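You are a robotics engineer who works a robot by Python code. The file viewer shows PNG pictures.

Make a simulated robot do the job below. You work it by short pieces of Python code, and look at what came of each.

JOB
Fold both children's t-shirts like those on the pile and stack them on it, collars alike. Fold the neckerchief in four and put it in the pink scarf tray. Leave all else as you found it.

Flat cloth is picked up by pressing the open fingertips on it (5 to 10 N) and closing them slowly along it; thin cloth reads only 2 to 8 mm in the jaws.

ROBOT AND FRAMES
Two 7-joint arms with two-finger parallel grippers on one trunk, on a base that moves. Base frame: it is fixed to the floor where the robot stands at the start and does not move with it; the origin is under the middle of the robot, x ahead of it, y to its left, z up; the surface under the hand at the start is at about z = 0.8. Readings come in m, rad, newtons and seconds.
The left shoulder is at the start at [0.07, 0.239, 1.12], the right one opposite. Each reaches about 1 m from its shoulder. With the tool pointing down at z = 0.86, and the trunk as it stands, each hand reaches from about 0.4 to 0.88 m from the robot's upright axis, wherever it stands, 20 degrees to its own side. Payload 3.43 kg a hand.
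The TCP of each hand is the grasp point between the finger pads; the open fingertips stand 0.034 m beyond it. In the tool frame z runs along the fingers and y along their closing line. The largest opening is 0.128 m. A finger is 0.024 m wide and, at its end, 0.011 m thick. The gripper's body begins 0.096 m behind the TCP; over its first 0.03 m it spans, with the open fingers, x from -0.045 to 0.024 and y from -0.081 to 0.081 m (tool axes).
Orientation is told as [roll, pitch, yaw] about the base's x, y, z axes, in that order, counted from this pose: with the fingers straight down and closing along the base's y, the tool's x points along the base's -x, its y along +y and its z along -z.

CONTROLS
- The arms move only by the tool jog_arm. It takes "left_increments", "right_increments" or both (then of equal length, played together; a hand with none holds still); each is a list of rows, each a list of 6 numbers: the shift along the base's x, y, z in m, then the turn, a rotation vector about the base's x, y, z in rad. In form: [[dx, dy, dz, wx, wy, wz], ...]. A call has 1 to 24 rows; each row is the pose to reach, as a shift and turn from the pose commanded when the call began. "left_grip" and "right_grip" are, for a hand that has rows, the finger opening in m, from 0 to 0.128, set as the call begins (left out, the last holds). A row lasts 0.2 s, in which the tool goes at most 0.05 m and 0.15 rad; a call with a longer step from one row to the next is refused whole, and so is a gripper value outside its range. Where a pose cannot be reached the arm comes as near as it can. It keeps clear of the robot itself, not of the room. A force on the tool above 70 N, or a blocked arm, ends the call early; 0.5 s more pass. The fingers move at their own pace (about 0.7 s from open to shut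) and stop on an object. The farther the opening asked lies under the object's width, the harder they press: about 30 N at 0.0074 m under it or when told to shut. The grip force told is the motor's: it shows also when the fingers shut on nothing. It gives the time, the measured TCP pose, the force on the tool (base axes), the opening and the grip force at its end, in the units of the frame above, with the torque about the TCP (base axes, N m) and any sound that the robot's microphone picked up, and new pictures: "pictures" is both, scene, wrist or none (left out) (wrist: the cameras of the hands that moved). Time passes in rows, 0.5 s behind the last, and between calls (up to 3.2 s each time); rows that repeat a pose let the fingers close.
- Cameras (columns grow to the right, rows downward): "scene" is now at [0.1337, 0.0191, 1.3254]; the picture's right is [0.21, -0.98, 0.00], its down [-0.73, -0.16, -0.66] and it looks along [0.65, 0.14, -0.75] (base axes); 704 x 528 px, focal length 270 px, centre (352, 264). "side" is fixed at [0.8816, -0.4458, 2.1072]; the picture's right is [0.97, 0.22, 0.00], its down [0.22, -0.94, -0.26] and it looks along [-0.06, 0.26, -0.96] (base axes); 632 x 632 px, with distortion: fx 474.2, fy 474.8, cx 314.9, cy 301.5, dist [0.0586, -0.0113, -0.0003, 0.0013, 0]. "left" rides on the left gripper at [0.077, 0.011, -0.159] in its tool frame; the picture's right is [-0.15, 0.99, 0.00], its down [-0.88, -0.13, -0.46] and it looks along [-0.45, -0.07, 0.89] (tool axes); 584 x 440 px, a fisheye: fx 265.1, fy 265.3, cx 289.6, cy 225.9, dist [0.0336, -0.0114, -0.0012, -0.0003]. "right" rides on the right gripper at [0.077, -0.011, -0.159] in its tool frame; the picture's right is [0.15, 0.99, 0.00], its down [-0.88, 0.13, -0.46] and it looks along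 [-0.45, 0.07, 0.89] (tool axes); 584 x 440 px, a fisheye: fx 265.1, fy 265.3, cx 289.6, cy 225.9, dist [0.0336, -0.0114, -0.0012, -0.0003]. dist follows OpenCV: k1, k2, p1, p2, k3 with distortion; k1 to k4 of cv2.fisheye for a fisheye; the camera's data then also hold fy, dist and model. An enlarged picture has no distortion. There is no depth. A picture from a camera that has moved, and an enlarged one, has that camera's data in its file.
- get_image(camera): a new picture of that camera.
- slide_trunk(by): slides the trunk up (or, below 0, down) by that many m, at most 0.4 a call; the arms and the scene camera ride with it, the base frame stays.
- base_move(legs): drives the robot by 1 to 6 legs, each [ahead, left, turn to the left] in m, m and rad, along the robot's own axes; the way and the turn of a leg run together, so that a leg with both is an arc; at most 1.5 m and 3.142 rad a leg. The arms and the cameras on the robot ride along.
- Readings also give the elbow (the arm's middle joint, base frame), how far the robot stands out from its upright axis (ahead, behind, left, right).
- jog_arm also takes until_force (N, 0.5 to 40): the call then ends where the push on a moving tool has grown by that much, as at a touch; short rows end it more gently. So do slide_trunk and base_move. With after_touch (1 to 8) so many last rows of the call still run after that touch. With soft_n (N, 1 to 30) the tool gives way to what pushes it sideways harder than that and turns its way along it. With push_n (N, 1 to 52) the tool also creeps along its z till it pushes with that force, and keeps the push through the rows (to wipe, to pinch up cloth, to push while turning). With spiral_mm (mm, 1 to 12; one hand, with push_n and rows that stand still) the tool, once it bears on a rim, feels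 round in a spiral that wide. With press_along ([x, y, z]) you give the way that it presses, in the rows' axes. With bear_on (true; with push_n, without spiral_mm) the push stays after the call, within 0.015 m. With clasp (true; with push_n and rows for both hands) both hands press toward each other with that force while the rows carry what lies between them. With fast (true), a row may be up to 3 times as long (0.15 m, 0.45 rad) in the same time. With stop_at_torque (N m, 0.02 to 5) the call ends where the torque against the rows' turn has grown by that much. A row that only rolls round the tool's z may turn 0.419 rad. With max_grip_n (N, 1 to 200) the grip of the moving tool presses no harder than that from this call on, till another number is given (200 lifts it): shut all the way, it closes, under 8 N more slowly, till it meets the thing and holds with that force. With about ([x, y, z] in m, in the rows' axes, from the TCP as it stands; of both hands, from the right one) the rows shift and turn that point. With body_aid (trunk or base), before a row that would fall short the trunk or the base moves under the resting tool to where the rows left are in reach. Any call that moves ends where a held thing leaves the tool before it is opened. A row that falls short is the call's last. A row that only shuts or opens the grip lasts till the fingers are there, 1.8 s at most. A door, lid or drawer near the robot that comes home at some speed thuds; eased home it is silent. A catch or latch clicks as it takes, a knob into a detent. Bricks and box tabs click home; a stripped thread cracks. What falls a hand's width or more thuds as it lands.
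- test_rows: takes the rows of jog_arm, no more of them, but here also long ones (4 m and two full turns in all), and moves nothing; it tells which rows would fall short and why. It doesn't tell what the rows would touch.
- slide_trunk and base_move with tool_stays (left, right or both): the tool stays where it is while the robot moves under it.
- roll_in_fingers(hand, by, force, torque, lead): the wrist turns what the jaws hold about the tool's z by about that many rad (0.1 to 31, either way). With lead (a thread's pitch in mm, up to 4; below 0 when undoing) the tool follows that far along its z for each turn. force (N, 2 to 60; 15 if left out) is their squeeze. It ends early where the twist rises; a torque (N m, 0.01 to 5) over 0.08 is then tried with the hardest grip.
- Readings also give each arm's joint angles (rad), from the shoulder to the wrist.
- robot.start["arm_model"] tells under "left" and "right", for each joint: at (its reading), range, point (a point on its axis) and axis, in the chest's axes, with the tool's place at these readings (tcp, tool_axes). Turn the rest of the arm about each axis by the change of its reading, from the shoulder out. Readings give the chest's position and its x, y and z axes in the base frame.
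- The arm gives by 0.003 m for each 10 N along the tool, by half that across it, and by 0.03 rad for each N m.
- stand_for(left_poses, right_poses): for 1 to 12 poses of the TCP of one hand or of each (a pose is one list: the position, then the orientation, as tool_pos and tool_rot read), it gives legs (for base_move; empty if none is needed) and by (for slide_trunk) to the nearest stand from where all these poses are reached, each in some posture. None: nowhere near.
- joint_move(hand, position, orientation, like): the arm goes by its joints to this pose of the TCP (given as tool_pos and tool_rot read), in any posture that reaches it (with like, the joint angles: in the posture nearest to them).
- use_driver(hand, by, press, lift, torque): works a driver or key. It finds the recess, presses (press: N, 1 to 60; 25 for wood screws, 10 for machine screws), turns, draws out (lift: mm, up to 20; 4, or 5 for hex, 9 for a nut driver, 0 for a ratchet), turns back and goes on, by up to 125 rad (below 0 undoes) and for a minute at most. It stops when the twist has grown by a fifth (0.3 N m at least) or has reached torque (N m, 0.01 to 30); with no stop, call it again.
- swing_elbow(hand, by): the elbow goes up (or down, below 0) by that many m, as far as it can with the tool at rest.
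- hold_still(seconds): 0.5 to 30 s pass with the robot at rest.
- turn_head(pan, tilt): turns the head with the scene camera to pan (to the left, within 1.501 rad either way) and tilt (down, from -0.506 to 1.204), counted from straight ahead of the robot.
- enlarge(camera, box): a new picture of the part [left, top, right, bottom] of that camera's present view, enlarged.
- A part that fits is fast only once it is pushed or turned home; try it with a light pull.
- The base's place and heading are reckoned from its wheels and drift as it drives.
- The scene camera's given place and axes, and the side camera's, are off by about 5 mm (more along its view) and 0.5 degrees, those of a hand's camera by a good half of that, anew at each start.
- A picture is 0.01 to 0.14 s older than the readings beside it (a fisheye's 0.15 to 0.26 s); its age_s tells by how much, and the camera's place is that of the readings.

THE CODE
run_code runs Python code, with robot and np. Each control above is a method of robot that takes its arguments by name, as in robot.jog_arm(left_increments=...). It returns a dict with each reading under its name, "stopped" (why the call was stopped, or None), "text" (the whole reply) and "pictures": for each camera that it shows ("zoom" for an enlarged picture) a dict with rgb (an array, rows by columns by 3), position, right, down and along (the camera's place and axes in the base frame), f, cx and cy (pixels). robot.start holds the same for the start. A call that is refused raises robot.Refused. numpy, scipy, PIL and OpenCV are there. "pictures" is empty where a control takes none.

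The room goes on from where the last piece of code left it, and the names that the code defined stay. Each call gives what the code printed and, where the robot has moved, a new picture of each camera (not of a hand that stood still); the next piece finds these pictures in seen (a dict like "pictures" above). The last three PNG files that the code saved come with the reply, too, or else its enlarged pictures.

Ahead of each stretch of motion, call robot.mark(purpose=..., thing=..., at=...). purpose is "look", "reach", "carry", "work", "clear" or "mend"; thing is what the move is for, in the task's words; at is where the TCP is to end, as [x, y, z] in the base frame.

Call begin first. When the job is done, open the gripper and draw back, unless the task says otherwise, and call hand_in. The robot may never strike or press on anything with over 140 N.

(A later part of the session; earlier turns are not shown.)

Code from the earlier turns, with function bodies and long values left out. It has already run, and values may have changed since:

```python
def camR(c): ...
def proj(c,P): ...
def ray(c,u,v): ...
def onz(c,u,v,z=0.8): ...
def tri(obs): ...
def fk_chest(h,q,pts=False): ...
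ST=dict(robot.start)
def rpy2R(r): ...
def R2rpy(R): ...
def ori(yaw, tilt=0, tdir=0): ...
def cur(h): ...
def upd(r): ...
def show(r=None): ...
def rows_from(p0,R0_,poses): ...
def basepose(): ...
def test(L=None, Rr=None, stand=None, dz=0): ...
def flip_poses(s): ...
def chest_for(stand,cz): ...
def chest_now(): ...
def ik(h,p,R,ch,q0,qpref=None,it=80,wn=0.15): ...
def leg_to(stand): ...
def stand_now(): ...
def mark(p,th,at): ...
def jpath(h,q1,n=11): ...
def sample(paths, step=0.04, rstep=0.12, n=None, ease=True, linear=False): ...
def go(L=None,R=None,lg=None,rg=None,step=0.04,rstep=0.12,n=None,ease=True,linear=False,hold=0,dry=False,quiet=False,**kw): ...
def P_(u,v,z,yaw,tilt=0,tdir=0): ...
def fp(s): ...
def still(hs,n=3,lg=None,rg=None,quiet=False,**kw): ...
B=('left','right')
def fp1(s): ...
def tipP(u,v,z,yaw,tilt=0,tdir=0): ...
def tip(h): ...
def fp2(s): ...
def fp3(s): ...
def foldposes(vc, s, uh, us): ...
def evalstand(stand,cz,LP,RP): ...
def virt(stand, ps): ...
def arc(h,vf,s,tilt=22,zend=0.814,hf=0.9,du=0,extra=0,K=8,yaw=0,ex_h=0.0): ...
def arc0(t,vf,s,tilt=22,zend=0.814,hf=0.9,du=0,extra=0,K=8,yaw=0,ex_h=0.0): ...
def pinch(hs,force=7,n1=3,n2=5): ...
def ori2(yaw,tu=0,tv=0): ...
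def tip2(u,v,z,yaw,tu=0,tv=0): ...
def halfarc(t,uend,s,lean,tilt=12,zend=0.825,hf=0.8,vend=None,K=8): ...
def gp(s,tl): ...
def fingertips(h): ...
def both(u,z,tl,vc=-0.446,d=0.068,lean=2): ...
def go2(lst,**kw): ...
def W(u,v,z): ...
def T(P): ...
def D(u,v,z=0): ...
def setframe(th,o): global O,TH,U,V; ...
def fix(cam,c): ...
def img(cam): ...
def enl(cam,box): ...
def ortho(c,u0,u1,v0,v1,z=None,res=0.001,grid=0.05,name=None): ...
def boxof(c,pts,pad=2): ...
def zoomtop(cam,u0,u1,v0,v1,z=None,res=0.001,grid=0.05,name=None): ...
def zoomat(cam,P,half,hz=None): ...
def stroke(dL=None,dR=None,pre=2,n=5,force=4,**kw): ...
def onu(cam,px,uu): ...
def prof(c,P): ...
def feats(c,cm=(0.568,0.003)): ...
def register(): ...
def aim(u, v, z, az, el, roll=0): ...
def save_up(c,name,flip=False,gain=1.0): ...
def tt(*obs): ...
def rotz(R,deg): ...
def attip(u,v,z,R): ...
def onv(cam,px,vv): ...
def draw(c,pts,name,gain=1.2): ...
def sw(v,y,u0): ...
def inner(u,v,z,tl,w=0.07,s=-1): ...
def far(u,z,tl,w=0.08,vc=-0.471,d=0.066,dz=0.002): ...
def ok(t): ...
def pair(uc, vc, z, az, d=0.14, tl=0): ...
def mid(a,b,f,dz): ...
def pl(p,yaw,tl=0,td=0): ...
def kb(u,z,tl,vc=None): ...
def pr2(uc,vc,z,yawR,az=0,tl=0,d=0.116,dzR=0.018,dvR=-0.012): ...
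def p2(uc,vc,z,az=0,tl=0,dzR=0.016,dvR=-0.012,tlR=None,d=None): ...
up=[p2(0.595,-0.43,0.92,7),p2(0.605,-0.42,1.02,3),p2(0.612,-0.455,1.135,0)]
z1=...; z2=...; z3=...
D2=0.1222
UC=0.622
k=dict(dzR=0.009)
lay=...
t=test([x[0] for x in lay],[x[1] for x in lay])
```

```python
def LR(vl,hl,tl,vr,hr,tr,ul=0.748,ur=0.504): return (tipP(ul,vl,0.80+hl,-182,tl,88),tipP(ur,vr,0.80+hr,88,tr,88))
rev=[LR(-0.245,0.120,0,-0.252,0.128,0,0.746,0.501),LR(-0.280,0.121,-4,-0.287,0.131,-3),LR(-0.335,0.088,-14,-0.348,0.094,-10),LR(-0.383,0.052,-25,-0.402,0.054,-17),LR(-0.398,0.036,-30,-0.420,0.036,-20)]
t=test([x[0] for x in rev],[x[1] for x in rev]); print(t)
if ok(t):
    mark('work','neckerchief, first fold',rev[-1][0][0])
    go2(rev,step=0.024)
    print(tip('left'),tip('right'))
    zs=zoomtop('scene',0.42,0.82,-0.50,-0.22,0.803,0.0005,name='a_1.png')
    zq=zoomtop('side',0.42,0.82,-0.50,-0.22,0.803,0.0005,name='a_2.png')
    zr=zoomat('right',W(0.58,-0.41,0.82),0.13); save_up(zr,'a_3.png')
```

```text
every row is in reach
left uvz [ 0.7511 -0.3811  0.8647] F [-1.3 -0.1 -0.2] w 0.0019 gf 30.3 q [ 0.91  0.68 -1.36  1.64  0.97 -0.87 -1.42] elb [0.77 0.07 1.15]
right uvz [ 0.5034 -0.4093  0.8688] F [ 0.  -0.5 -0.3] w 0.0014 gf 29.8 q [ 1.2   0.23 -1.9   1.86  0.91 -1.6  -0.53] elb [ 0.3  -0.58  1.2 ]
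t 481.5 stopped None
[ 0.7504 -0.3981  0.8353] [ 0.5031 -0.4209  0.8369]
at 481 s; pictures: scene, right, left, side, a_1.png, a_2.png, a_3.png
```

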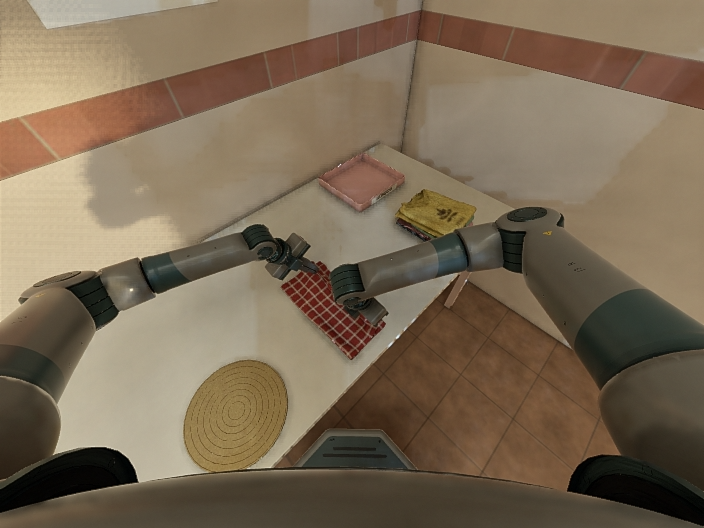

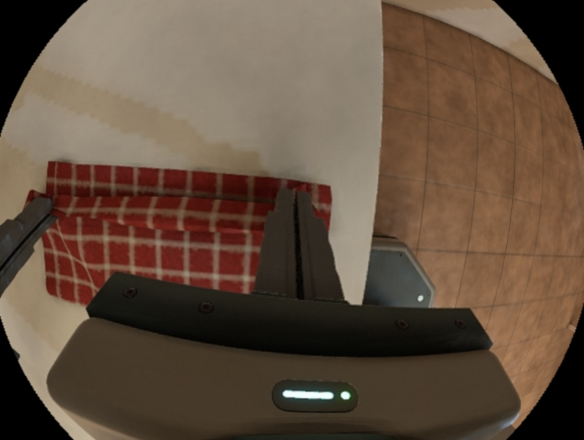

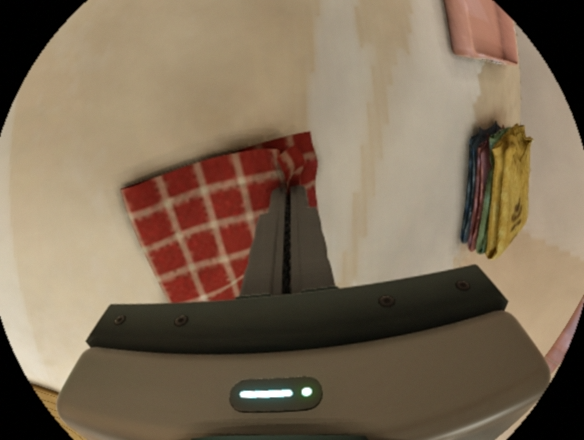

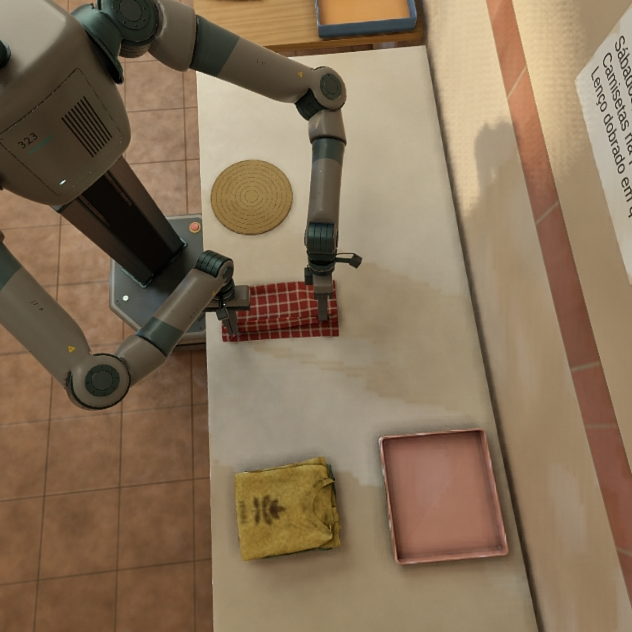

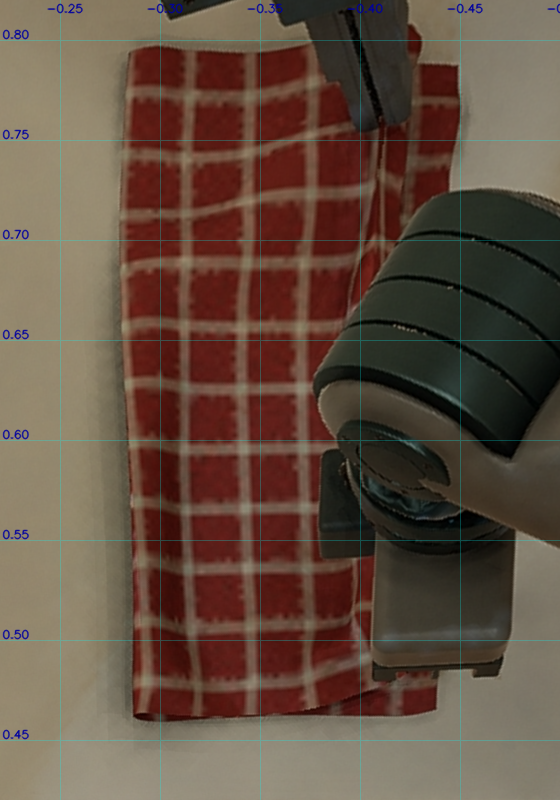

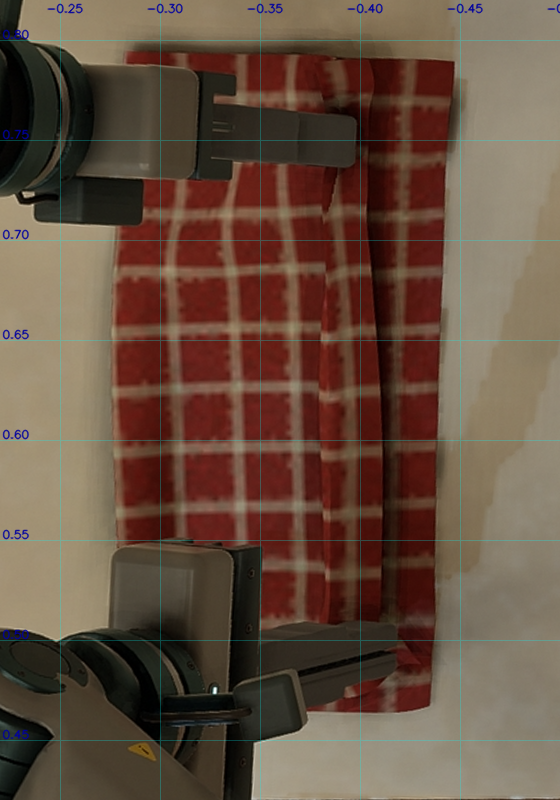

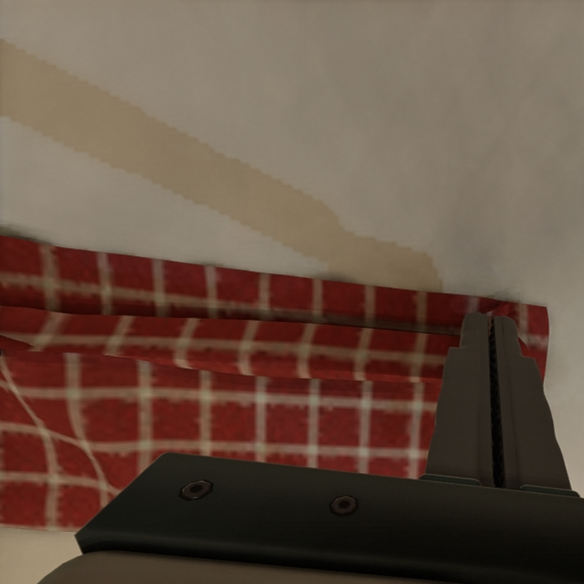

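```python
rev=[LR(-0.404,0.022,-22,-0.425,0.022,-14),LR(-0.409,0.011,-10,-0.428,0.011,-6),LR(-0.412,0.0055,0,-0.429,0.005,0,0.748,0.499)]
t=test([x[0] for x in rev],[x[1] for x in rev]); print(t)
if ok(t):
    go2(rev,step=0.012,rstep=0.11)
    print(tip('left'),tip('right'))
    zq0=zoomtop('side',0.42,0.82,-0.50,-0.22,0.803,0.0005,name='a_1.png')
    mark('clear','neckerchief, let go of the corners',cur('left')[0])
    still(B,2,lg=0.042,rg=0.042)
    zl=zoomat('left',W(0.75,-0.40,0.805),0.08); save_up(zl,'a_2.png')
    zr=zoomat('right',W(0.56,-0.41,0.805),0.12); save_up(zr,'a_3.png')
```

```text
every row is in reach
left uvz [ 0.7452 -0.4114  0.8409] F [-0.4  0.2  0.4] w 0.0019 gf 29.7 q [ 1.09  0.35 -1.48  1.22  1.17 -1.34 -1.51] elb [ 0.75 -0.08  1.16]
right uvz [ 0.4998 -0.4287  0.8416] F [0.7 0.2 0.5] w 0.0014 gf 30.6 q [ 1.15  0.4  -1.79  1.76  1.1  -1.29 -0.83] elb [ 0.23 -0.61  1.19]
t 483.3 stopped None
[ 0.7451 -0.4113  0.8069] [ 0.4996 -0.4287  0.8076]
left uvz [ 0.7454 -0.4118  0.8407] F [-0.8 -0.2 -1.1] w 0.0422 gf 0.1 q [ 1.09  0.35 -1.48  1.21  1.17 -1.34 -1.52] elb [ 0.74 -0.08  1.17]
right uvz [ 0.4999 -0.4273  0.8411] F [-0.3 -0.2  0.9] w 0.0414 gf 0.1 q [ 1.15  0.4  -1.79  1.76  1.1  -1.29 -0.83] elb [ 0.23 -0.61  1.19]
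t 484.0 stopped None
at 484 s; pictures: scene, right, left, side, a_1.png, a_2.png, a_3.png
```

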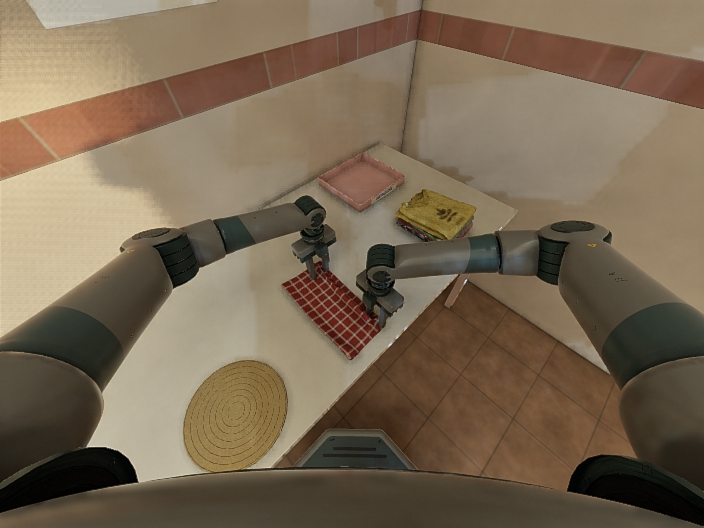

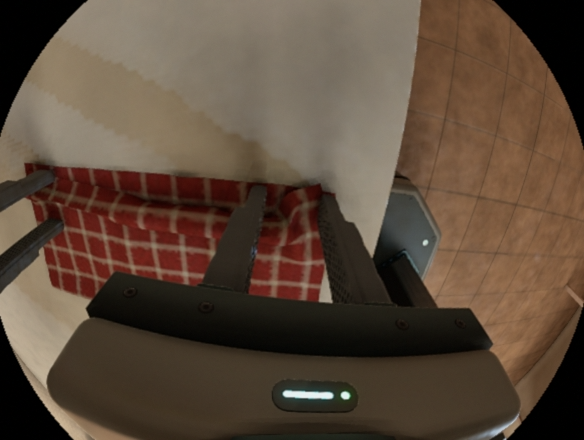

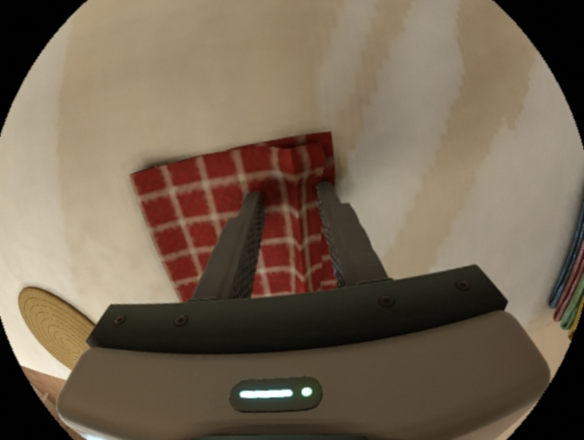

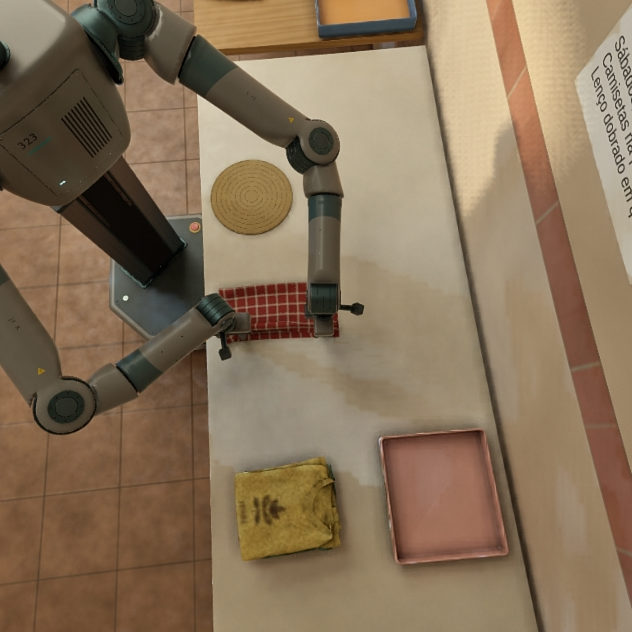

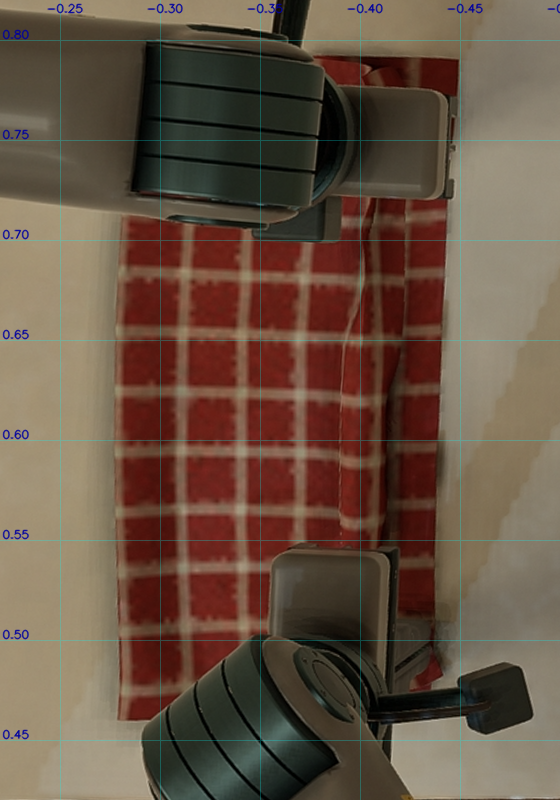

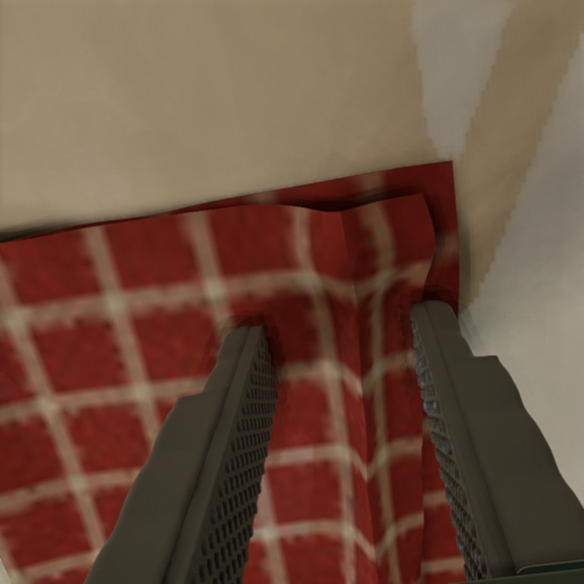

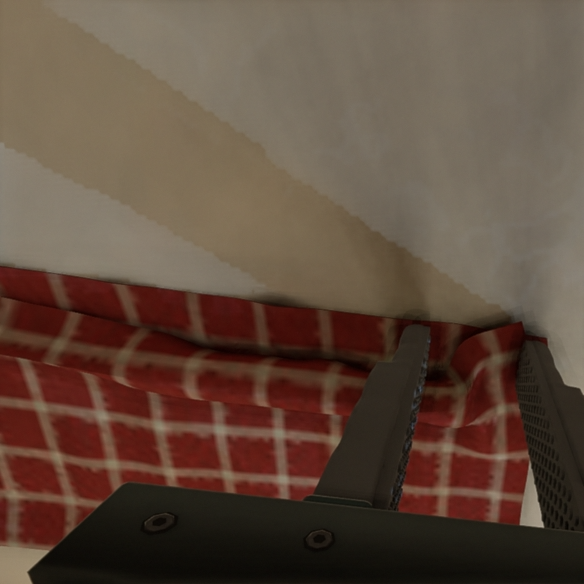

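```python
zr=zoomat('right',W(0.585,-0.41,0.81),0.06); save_up(zr,'a_1.png')
zq=zoomat('side',W(0.60,-0.40,0.81),0.09); save_up(zq,'a_2.png')
zs=zoomat('scene',W(0.61,-0.40,0.81),0.12); save_up(zs,'a_3.png')
```

```text
at 484 s; pictures: a_1.png, a_2.png, a_3.png
```

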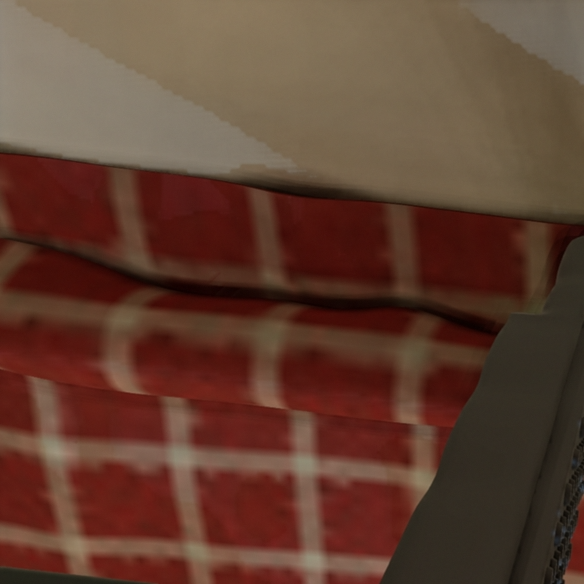

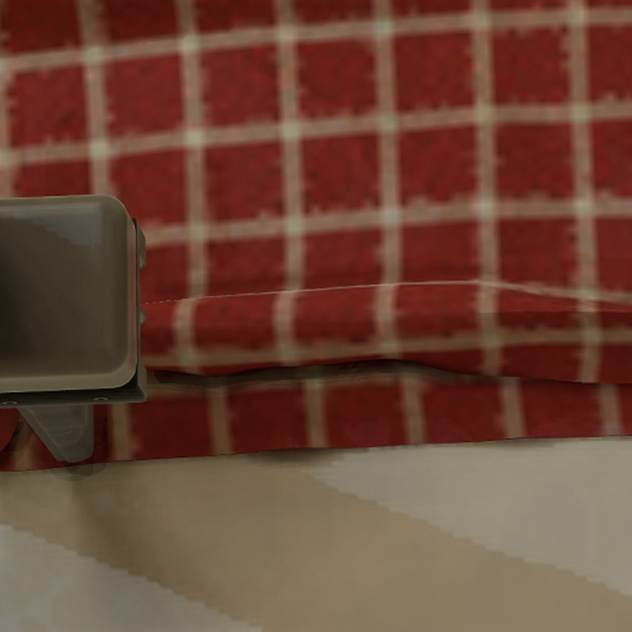

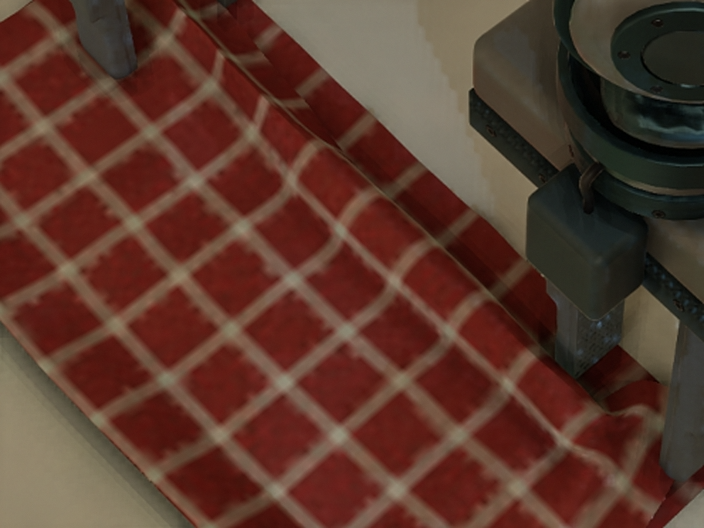

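```python
L=[tipP(0.745,-0.412,0.825,-182),tipP(0.715,-0.385,0.835,-181),tipP(0.700,-0.378,0.822,-180),tipP(0.700,-0.368,0.8058,-180),tipP(0.700,-0.378,0.805,-180),tipP(0.700,-0.390,0.805,-180)]
R=[tipP(0.500,-0.428,0.825,88),tipP(0.535,-0.410,0.838,89),tipP(0.548,-0.405,0.824,90),tipP(0.548,-0.393,0.8058,90),tipP(0.548,-0.403,0.805,90),tipP(0.548,-0.414,0.805,90)]
t=test(L,R); print(t)
if ok(t):
    mark('work','neckerchief, smooth the upper edge',R[-1][0])
    go(L[:4],R[:4],rg=0.06,step=0.016,quiet=True)
    print(tip('left'),tip('right'))
    zr=zoomat('right',W(0.58,-0.41,0.805),0.12); save_up(zr,'a_1.png')
    zl=zoomat('left',W(0.73,-0.39,0.805),0.09); save_up(zl,'a_2.png')
```

```text
every row is in reach
[ 0.6978 -0.367   0.8039] [ 0.547  -0.3936  0.8054]
at 486 s; pictures: scene, right, left, side, a_1.png, a_2.png
```

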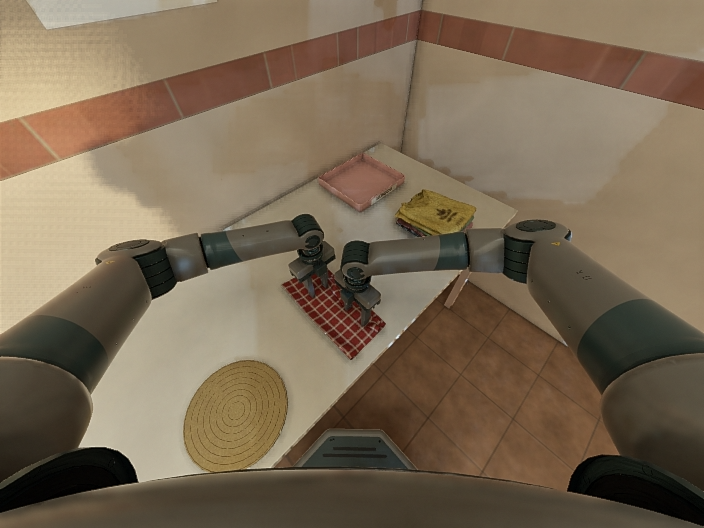

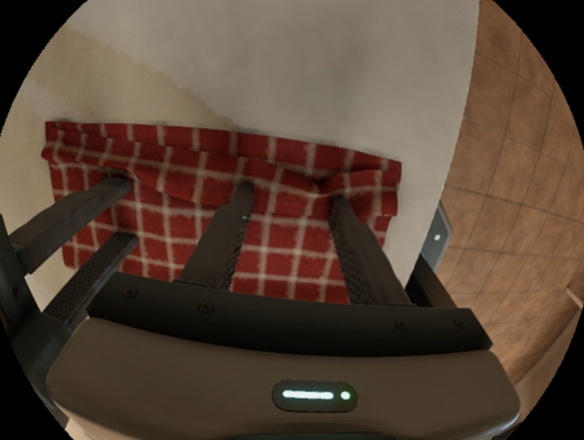

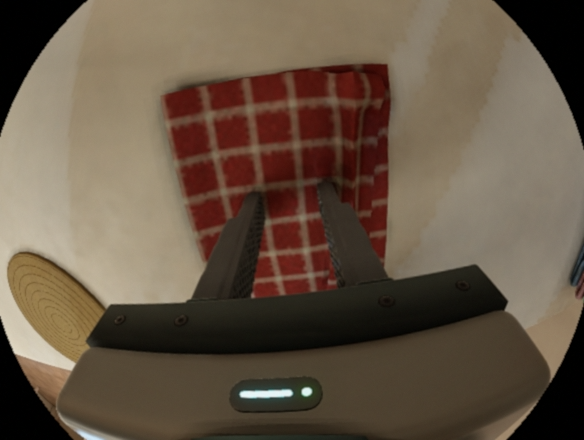

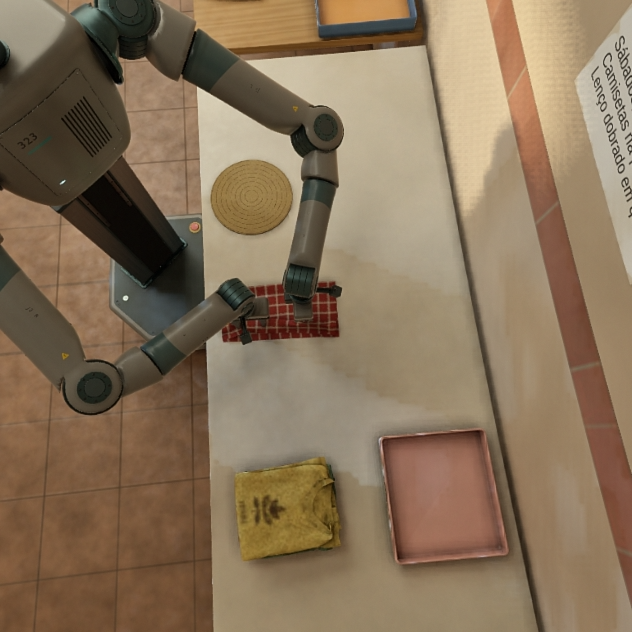

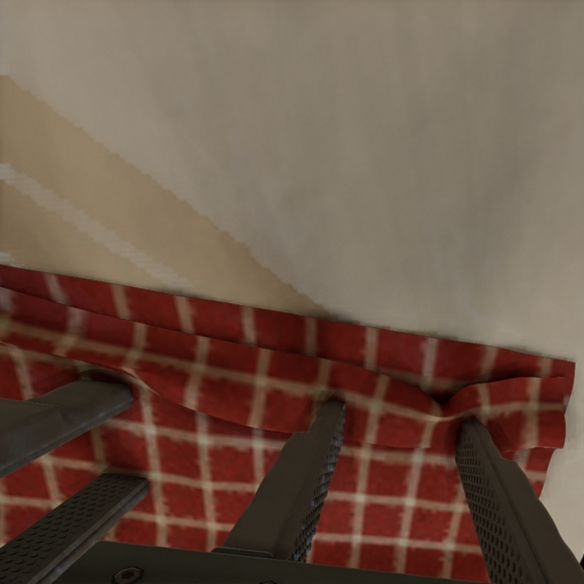

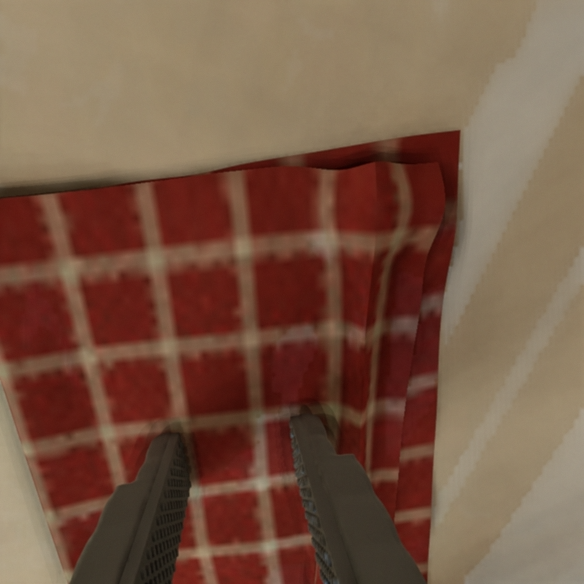

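```python
L=[tipP(0.699,-0.376,0.8052,-180),tipP(0.699,-0.384,0.8052,-180)]
R=[tipP(0.547,-0.403,0.8050,90),tipP(0.547,-0.412,0.8050,90)]
go(L,R,n=3,quiet=True)
still(('right',),2,rg=0.095,quiet=True)
print(tip('left'),tip('right'))
zr=zoomat('right',W(0.56,-0.40,0.805),0.13); save_up(zr,'a_1.png')
zl=zoomat('left',W(0.73,-0.39,0.805),0.09); save_up(zl,'a_2.png')
zq0=zoomtop('side',0.42,0.82,-0.50,-0.22,0.803,0.0005,name='a_3.png')
```

```text
[ 0.7001 -0.3832  0.8055] [ 0.5473 -0.409   0.8058]
at 488 s; pictures: scene, right, left, side, a_1.png, a_2.png, a_3.png
```

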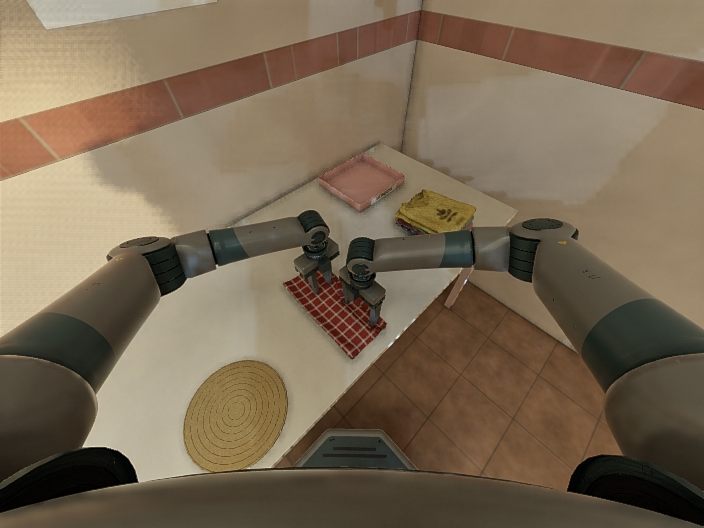

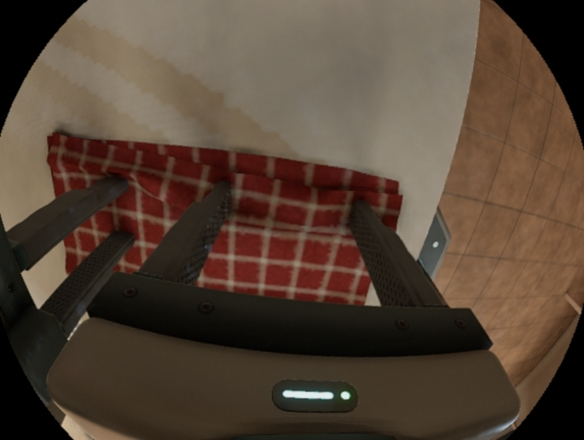

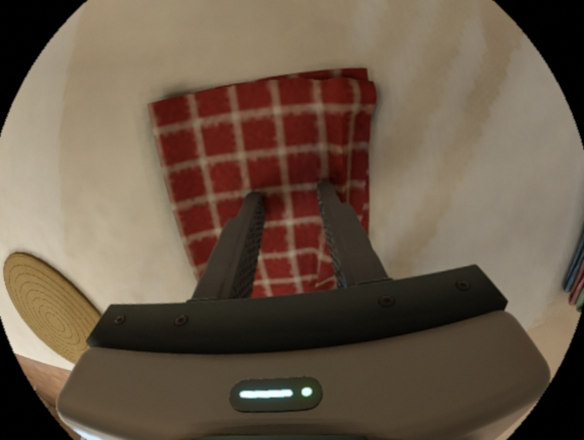

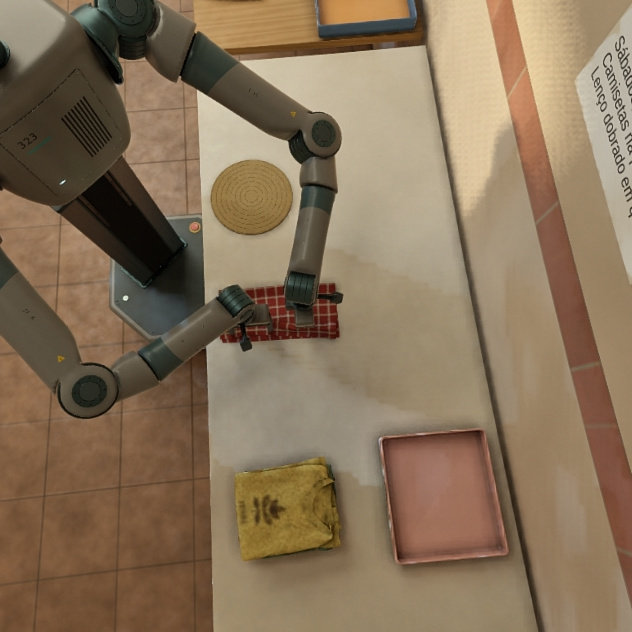

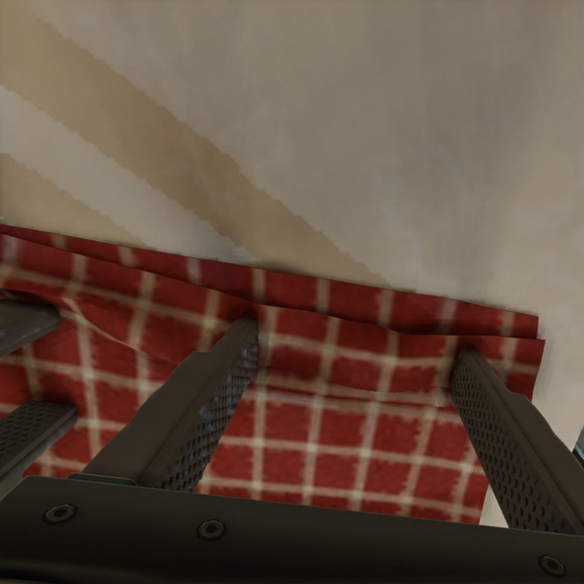

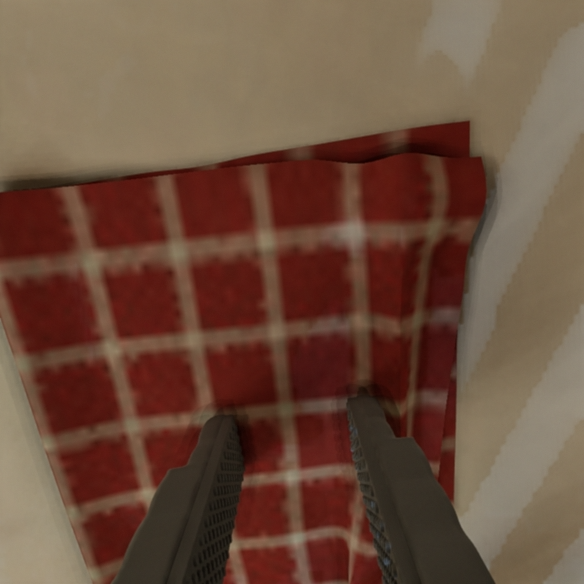

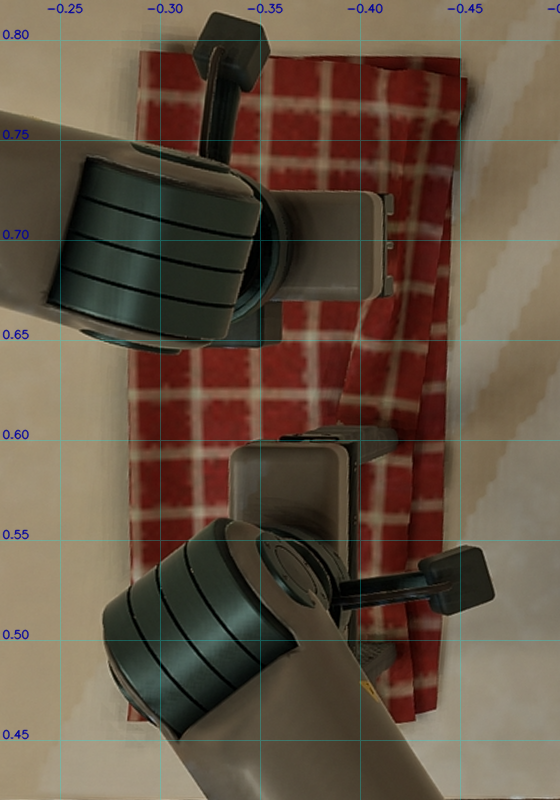

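```python
print(tip('left'),tip('right'),stand_now())
zoomtop('side',0.35,0.9,-0.65,-0.1,0.802,0.0008,name='a.png')
```

```text
[ 0.7001 -0.3832  0.8055] [ 0.5473 -0.409   0.8058] (np.float64(0.1839), np.float64(-0.0324), np.float64(-44.05))
at 488 s; pictures: a.png
```

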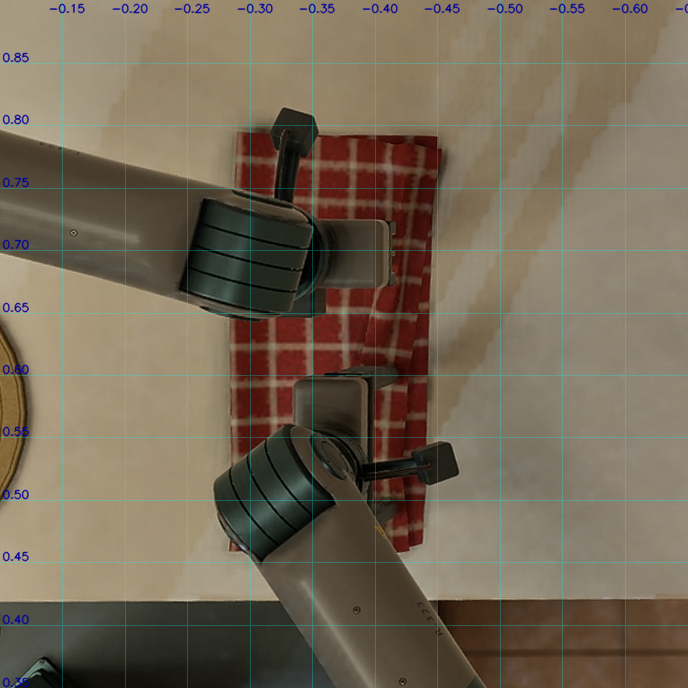

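```python
from PIL import Image
a=img('left');b=img('right');c=img('scene')
Image.fromarray(np.hstack([a['rgb'],b['rgb']])).save('a.png')
Image.fromarray(c['rgb']).resize((1408,1056)).save('b.png')
print(ST['text'])
```

```text
time: 488.1
left_tool_pos: [0.7931, -0.1829, 0.8395]
left_tool_rot: [0.001, 0.004, -2.898]
left_force: [0.8, -0.5, -0.4]
left_mean force: [-0.27, 0.05, -0.06]
left_torque: [0.03, 0.02, 0.02]
left_grip_width: 0.0422
left_finger_force: 0.0
left_joint angles: [1.054, 0.403, -1.51, 1.431, 1.107, -1.365, -1.306]
left_elbow: [0.7663, 0.1449, 1.1591]
right_tool_pos: [0.6509, -0.2446, 0.8398]
right_tool_rot: [-0.005, 0.0, 1.814]
right_force: [-0.1, -0.3, 0.2]
right_mean force: [-0.19, -0.28, 0.17]
right_torque: [-0.01, -0.03, -0.03]
right_grip_width: 0.0954
right_finger_force: 0.0
right_joint angles: [1.15, 0.293, -1.77, 1.634, 1.126, -1.292, -0.897]
right_elbow: [0.4252, -0.4811, 1.1817]
right joints allow a turn about the tool's z of: [4.712, -2.269]
trunk travel left (down, up): [-0.84, 0.1]
robot x, y, heading: [0.208, 0.0341, -0.527]
stands out: [0.702, 0.299, 0.452, 0.403]
chest position: [0.2109, 0.0311, 1.3593]
chest axes: [[0.8633, -0.5047, -0.0045], [0.5047, 0.8633, -0.0003], [0.004, -0.002, 1.0]]
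head pan, tilt: [0.002, 0.918]
at 488 s; pictures: a.png, b.png
```

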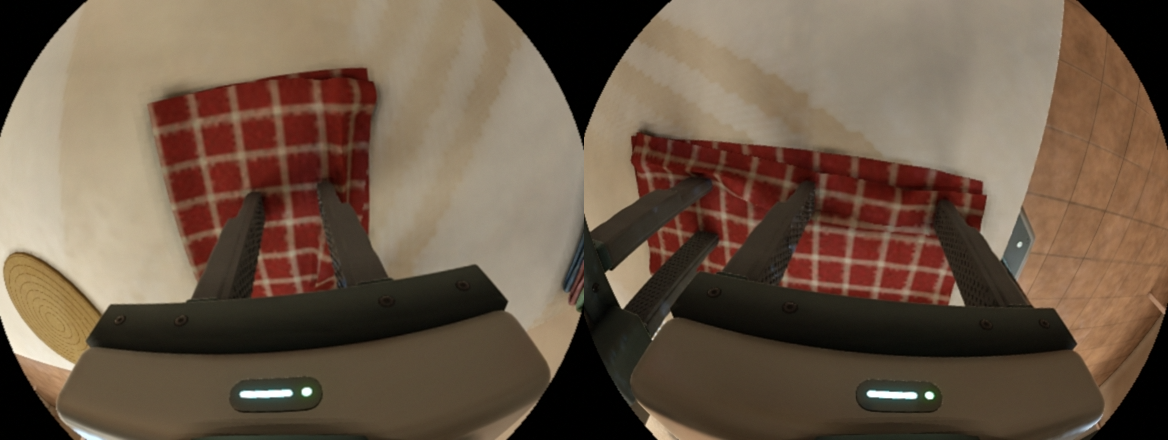

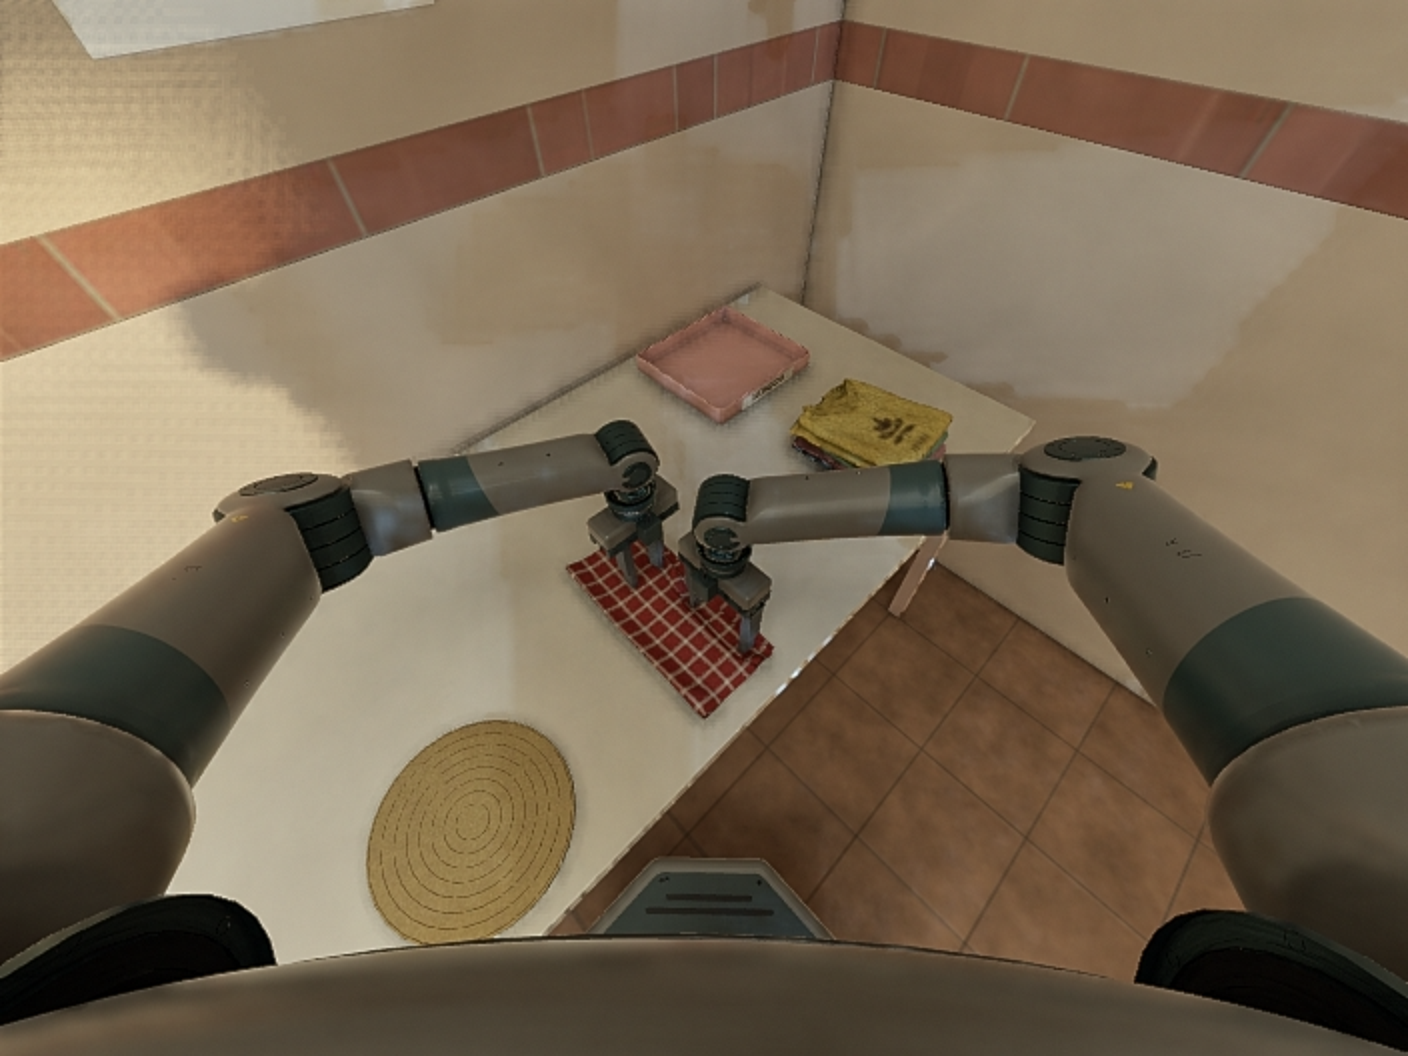

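```python
mark('work','neckerchief',W(0.481,-0.409,0.837))
still(B,3,push_n=4)
stroke((-0.067,0),(-0.067,0),pre=1,n=8,force=4)
print(tip('left'),tip('right'))
zoomtop('side',0.33,0.85,-0.62,-0.1,0.802,0.0007,name='a.png')
a=img('left');b=img('right')
Image.fromarray(np.hstack([a['rgb'],b['rgb']])).save('b.png')
```

```text
left uvz [ 0.6999 -0.3845  0.8353] F [0.4 1.8 3.9] w 0.0422 gf 0.1 q [ 1.05  0.4  -1.51  1.42  1.1  -1.36 -1.31] elb [ 0.75 -0.06  1.16]
right uvz [ 0.548  -0.4104  0.8363] F [ 0.4 -0.3  3.9] w 0.0954 gf 0.0 q [ 1.15  0.29 -1.77  1.62  1.12 -1.29 -0.9 ] elb [ 0.27 -0.58  1.18]
t 489.2 stopped None
left uvz [ 0.6325 -0.3839  0.8356] F [0.9 1.6 5.1] w 0.0422 gf 0.1 q [ 1.02  0.36 -1.53  1.54  1.04 -1.41 -1.15] elb [ 0.73 -0.07  1.15]
right uvz [ 0.4824 -0.4098  0.8371] F [2.  0.1 4.5] w 0.095 gf 0.0 q [ 1.13  0.42 -1.8   1.83  1.05 -1.3  -0.81] elb [ 0.22 -0.61  1.17]
t 491.6 stopped None
[ 0.6329 -0.3839  0.8016] [ 0.4825 -0.4098  0.8031]
at 492 s; pictures: scene, right, left, side, a.png, b.png
```

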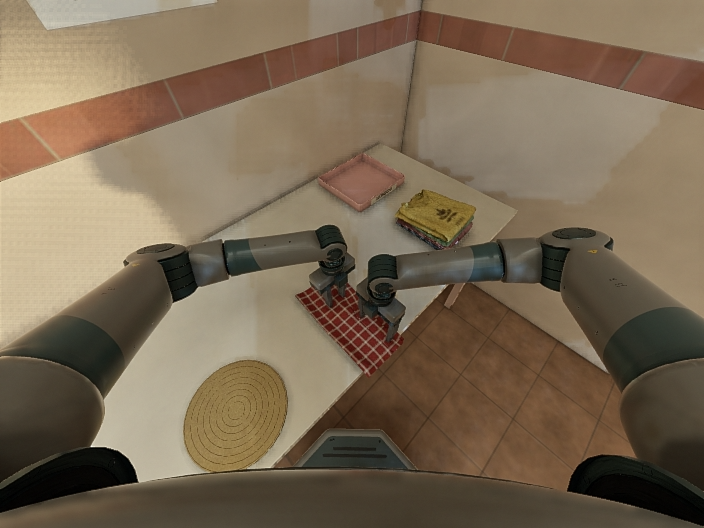

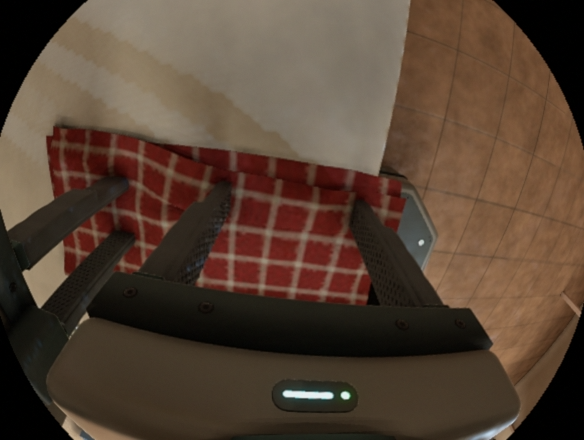

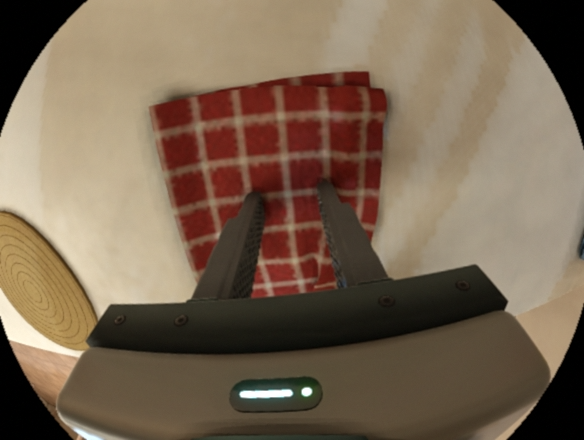

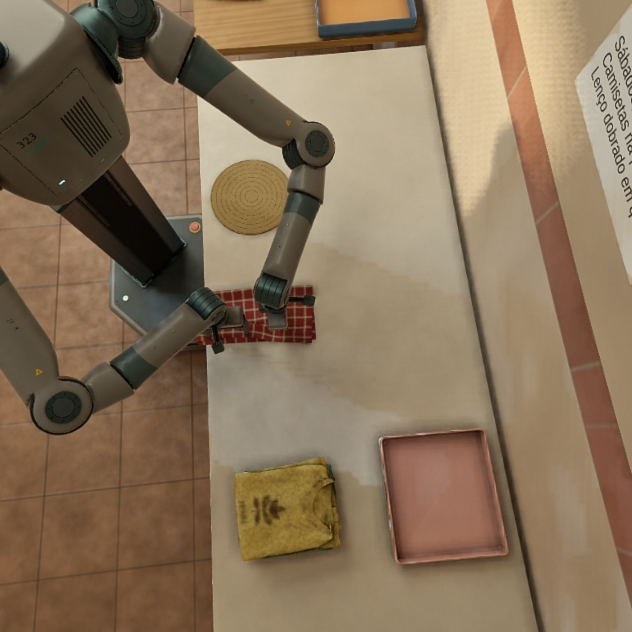

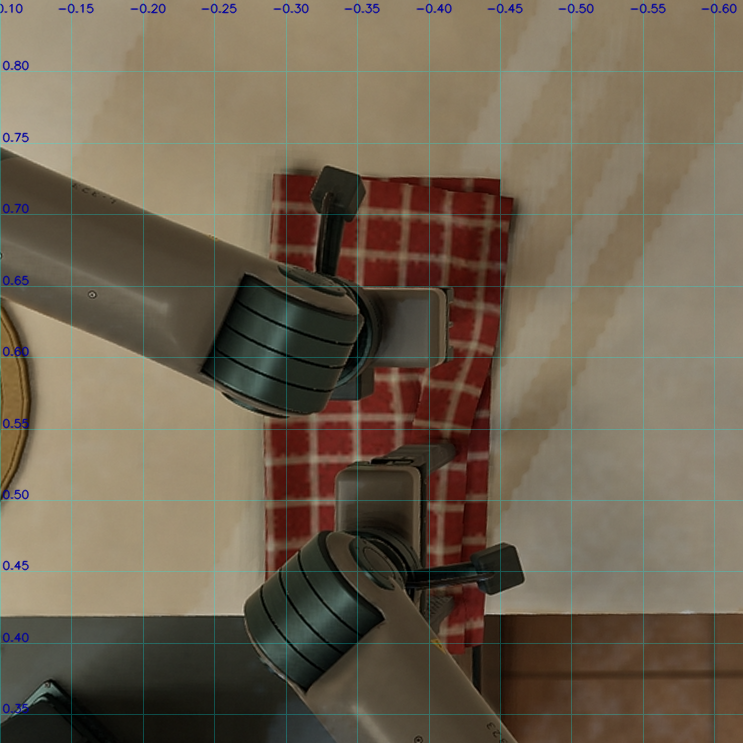

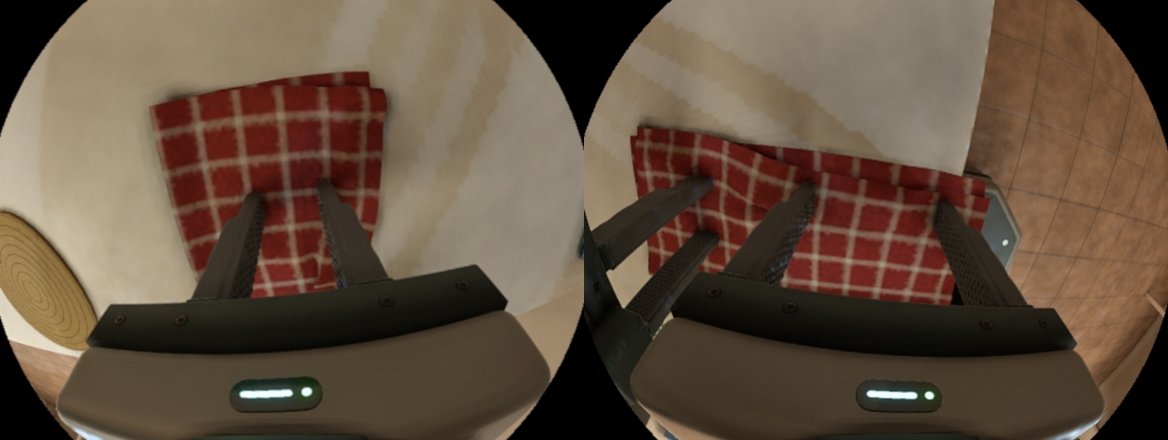

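```python
c=zoomat('scene',W(0.56,-0.37,0.80),0.19,0.02); save_up(c,'a.png')
c=zoomat('right',W(0.6,-0.41,0.80),0.12,0.02); save_up(c,'b.png')
```

```text
at 492 s; pictures: a.png, b.png
```

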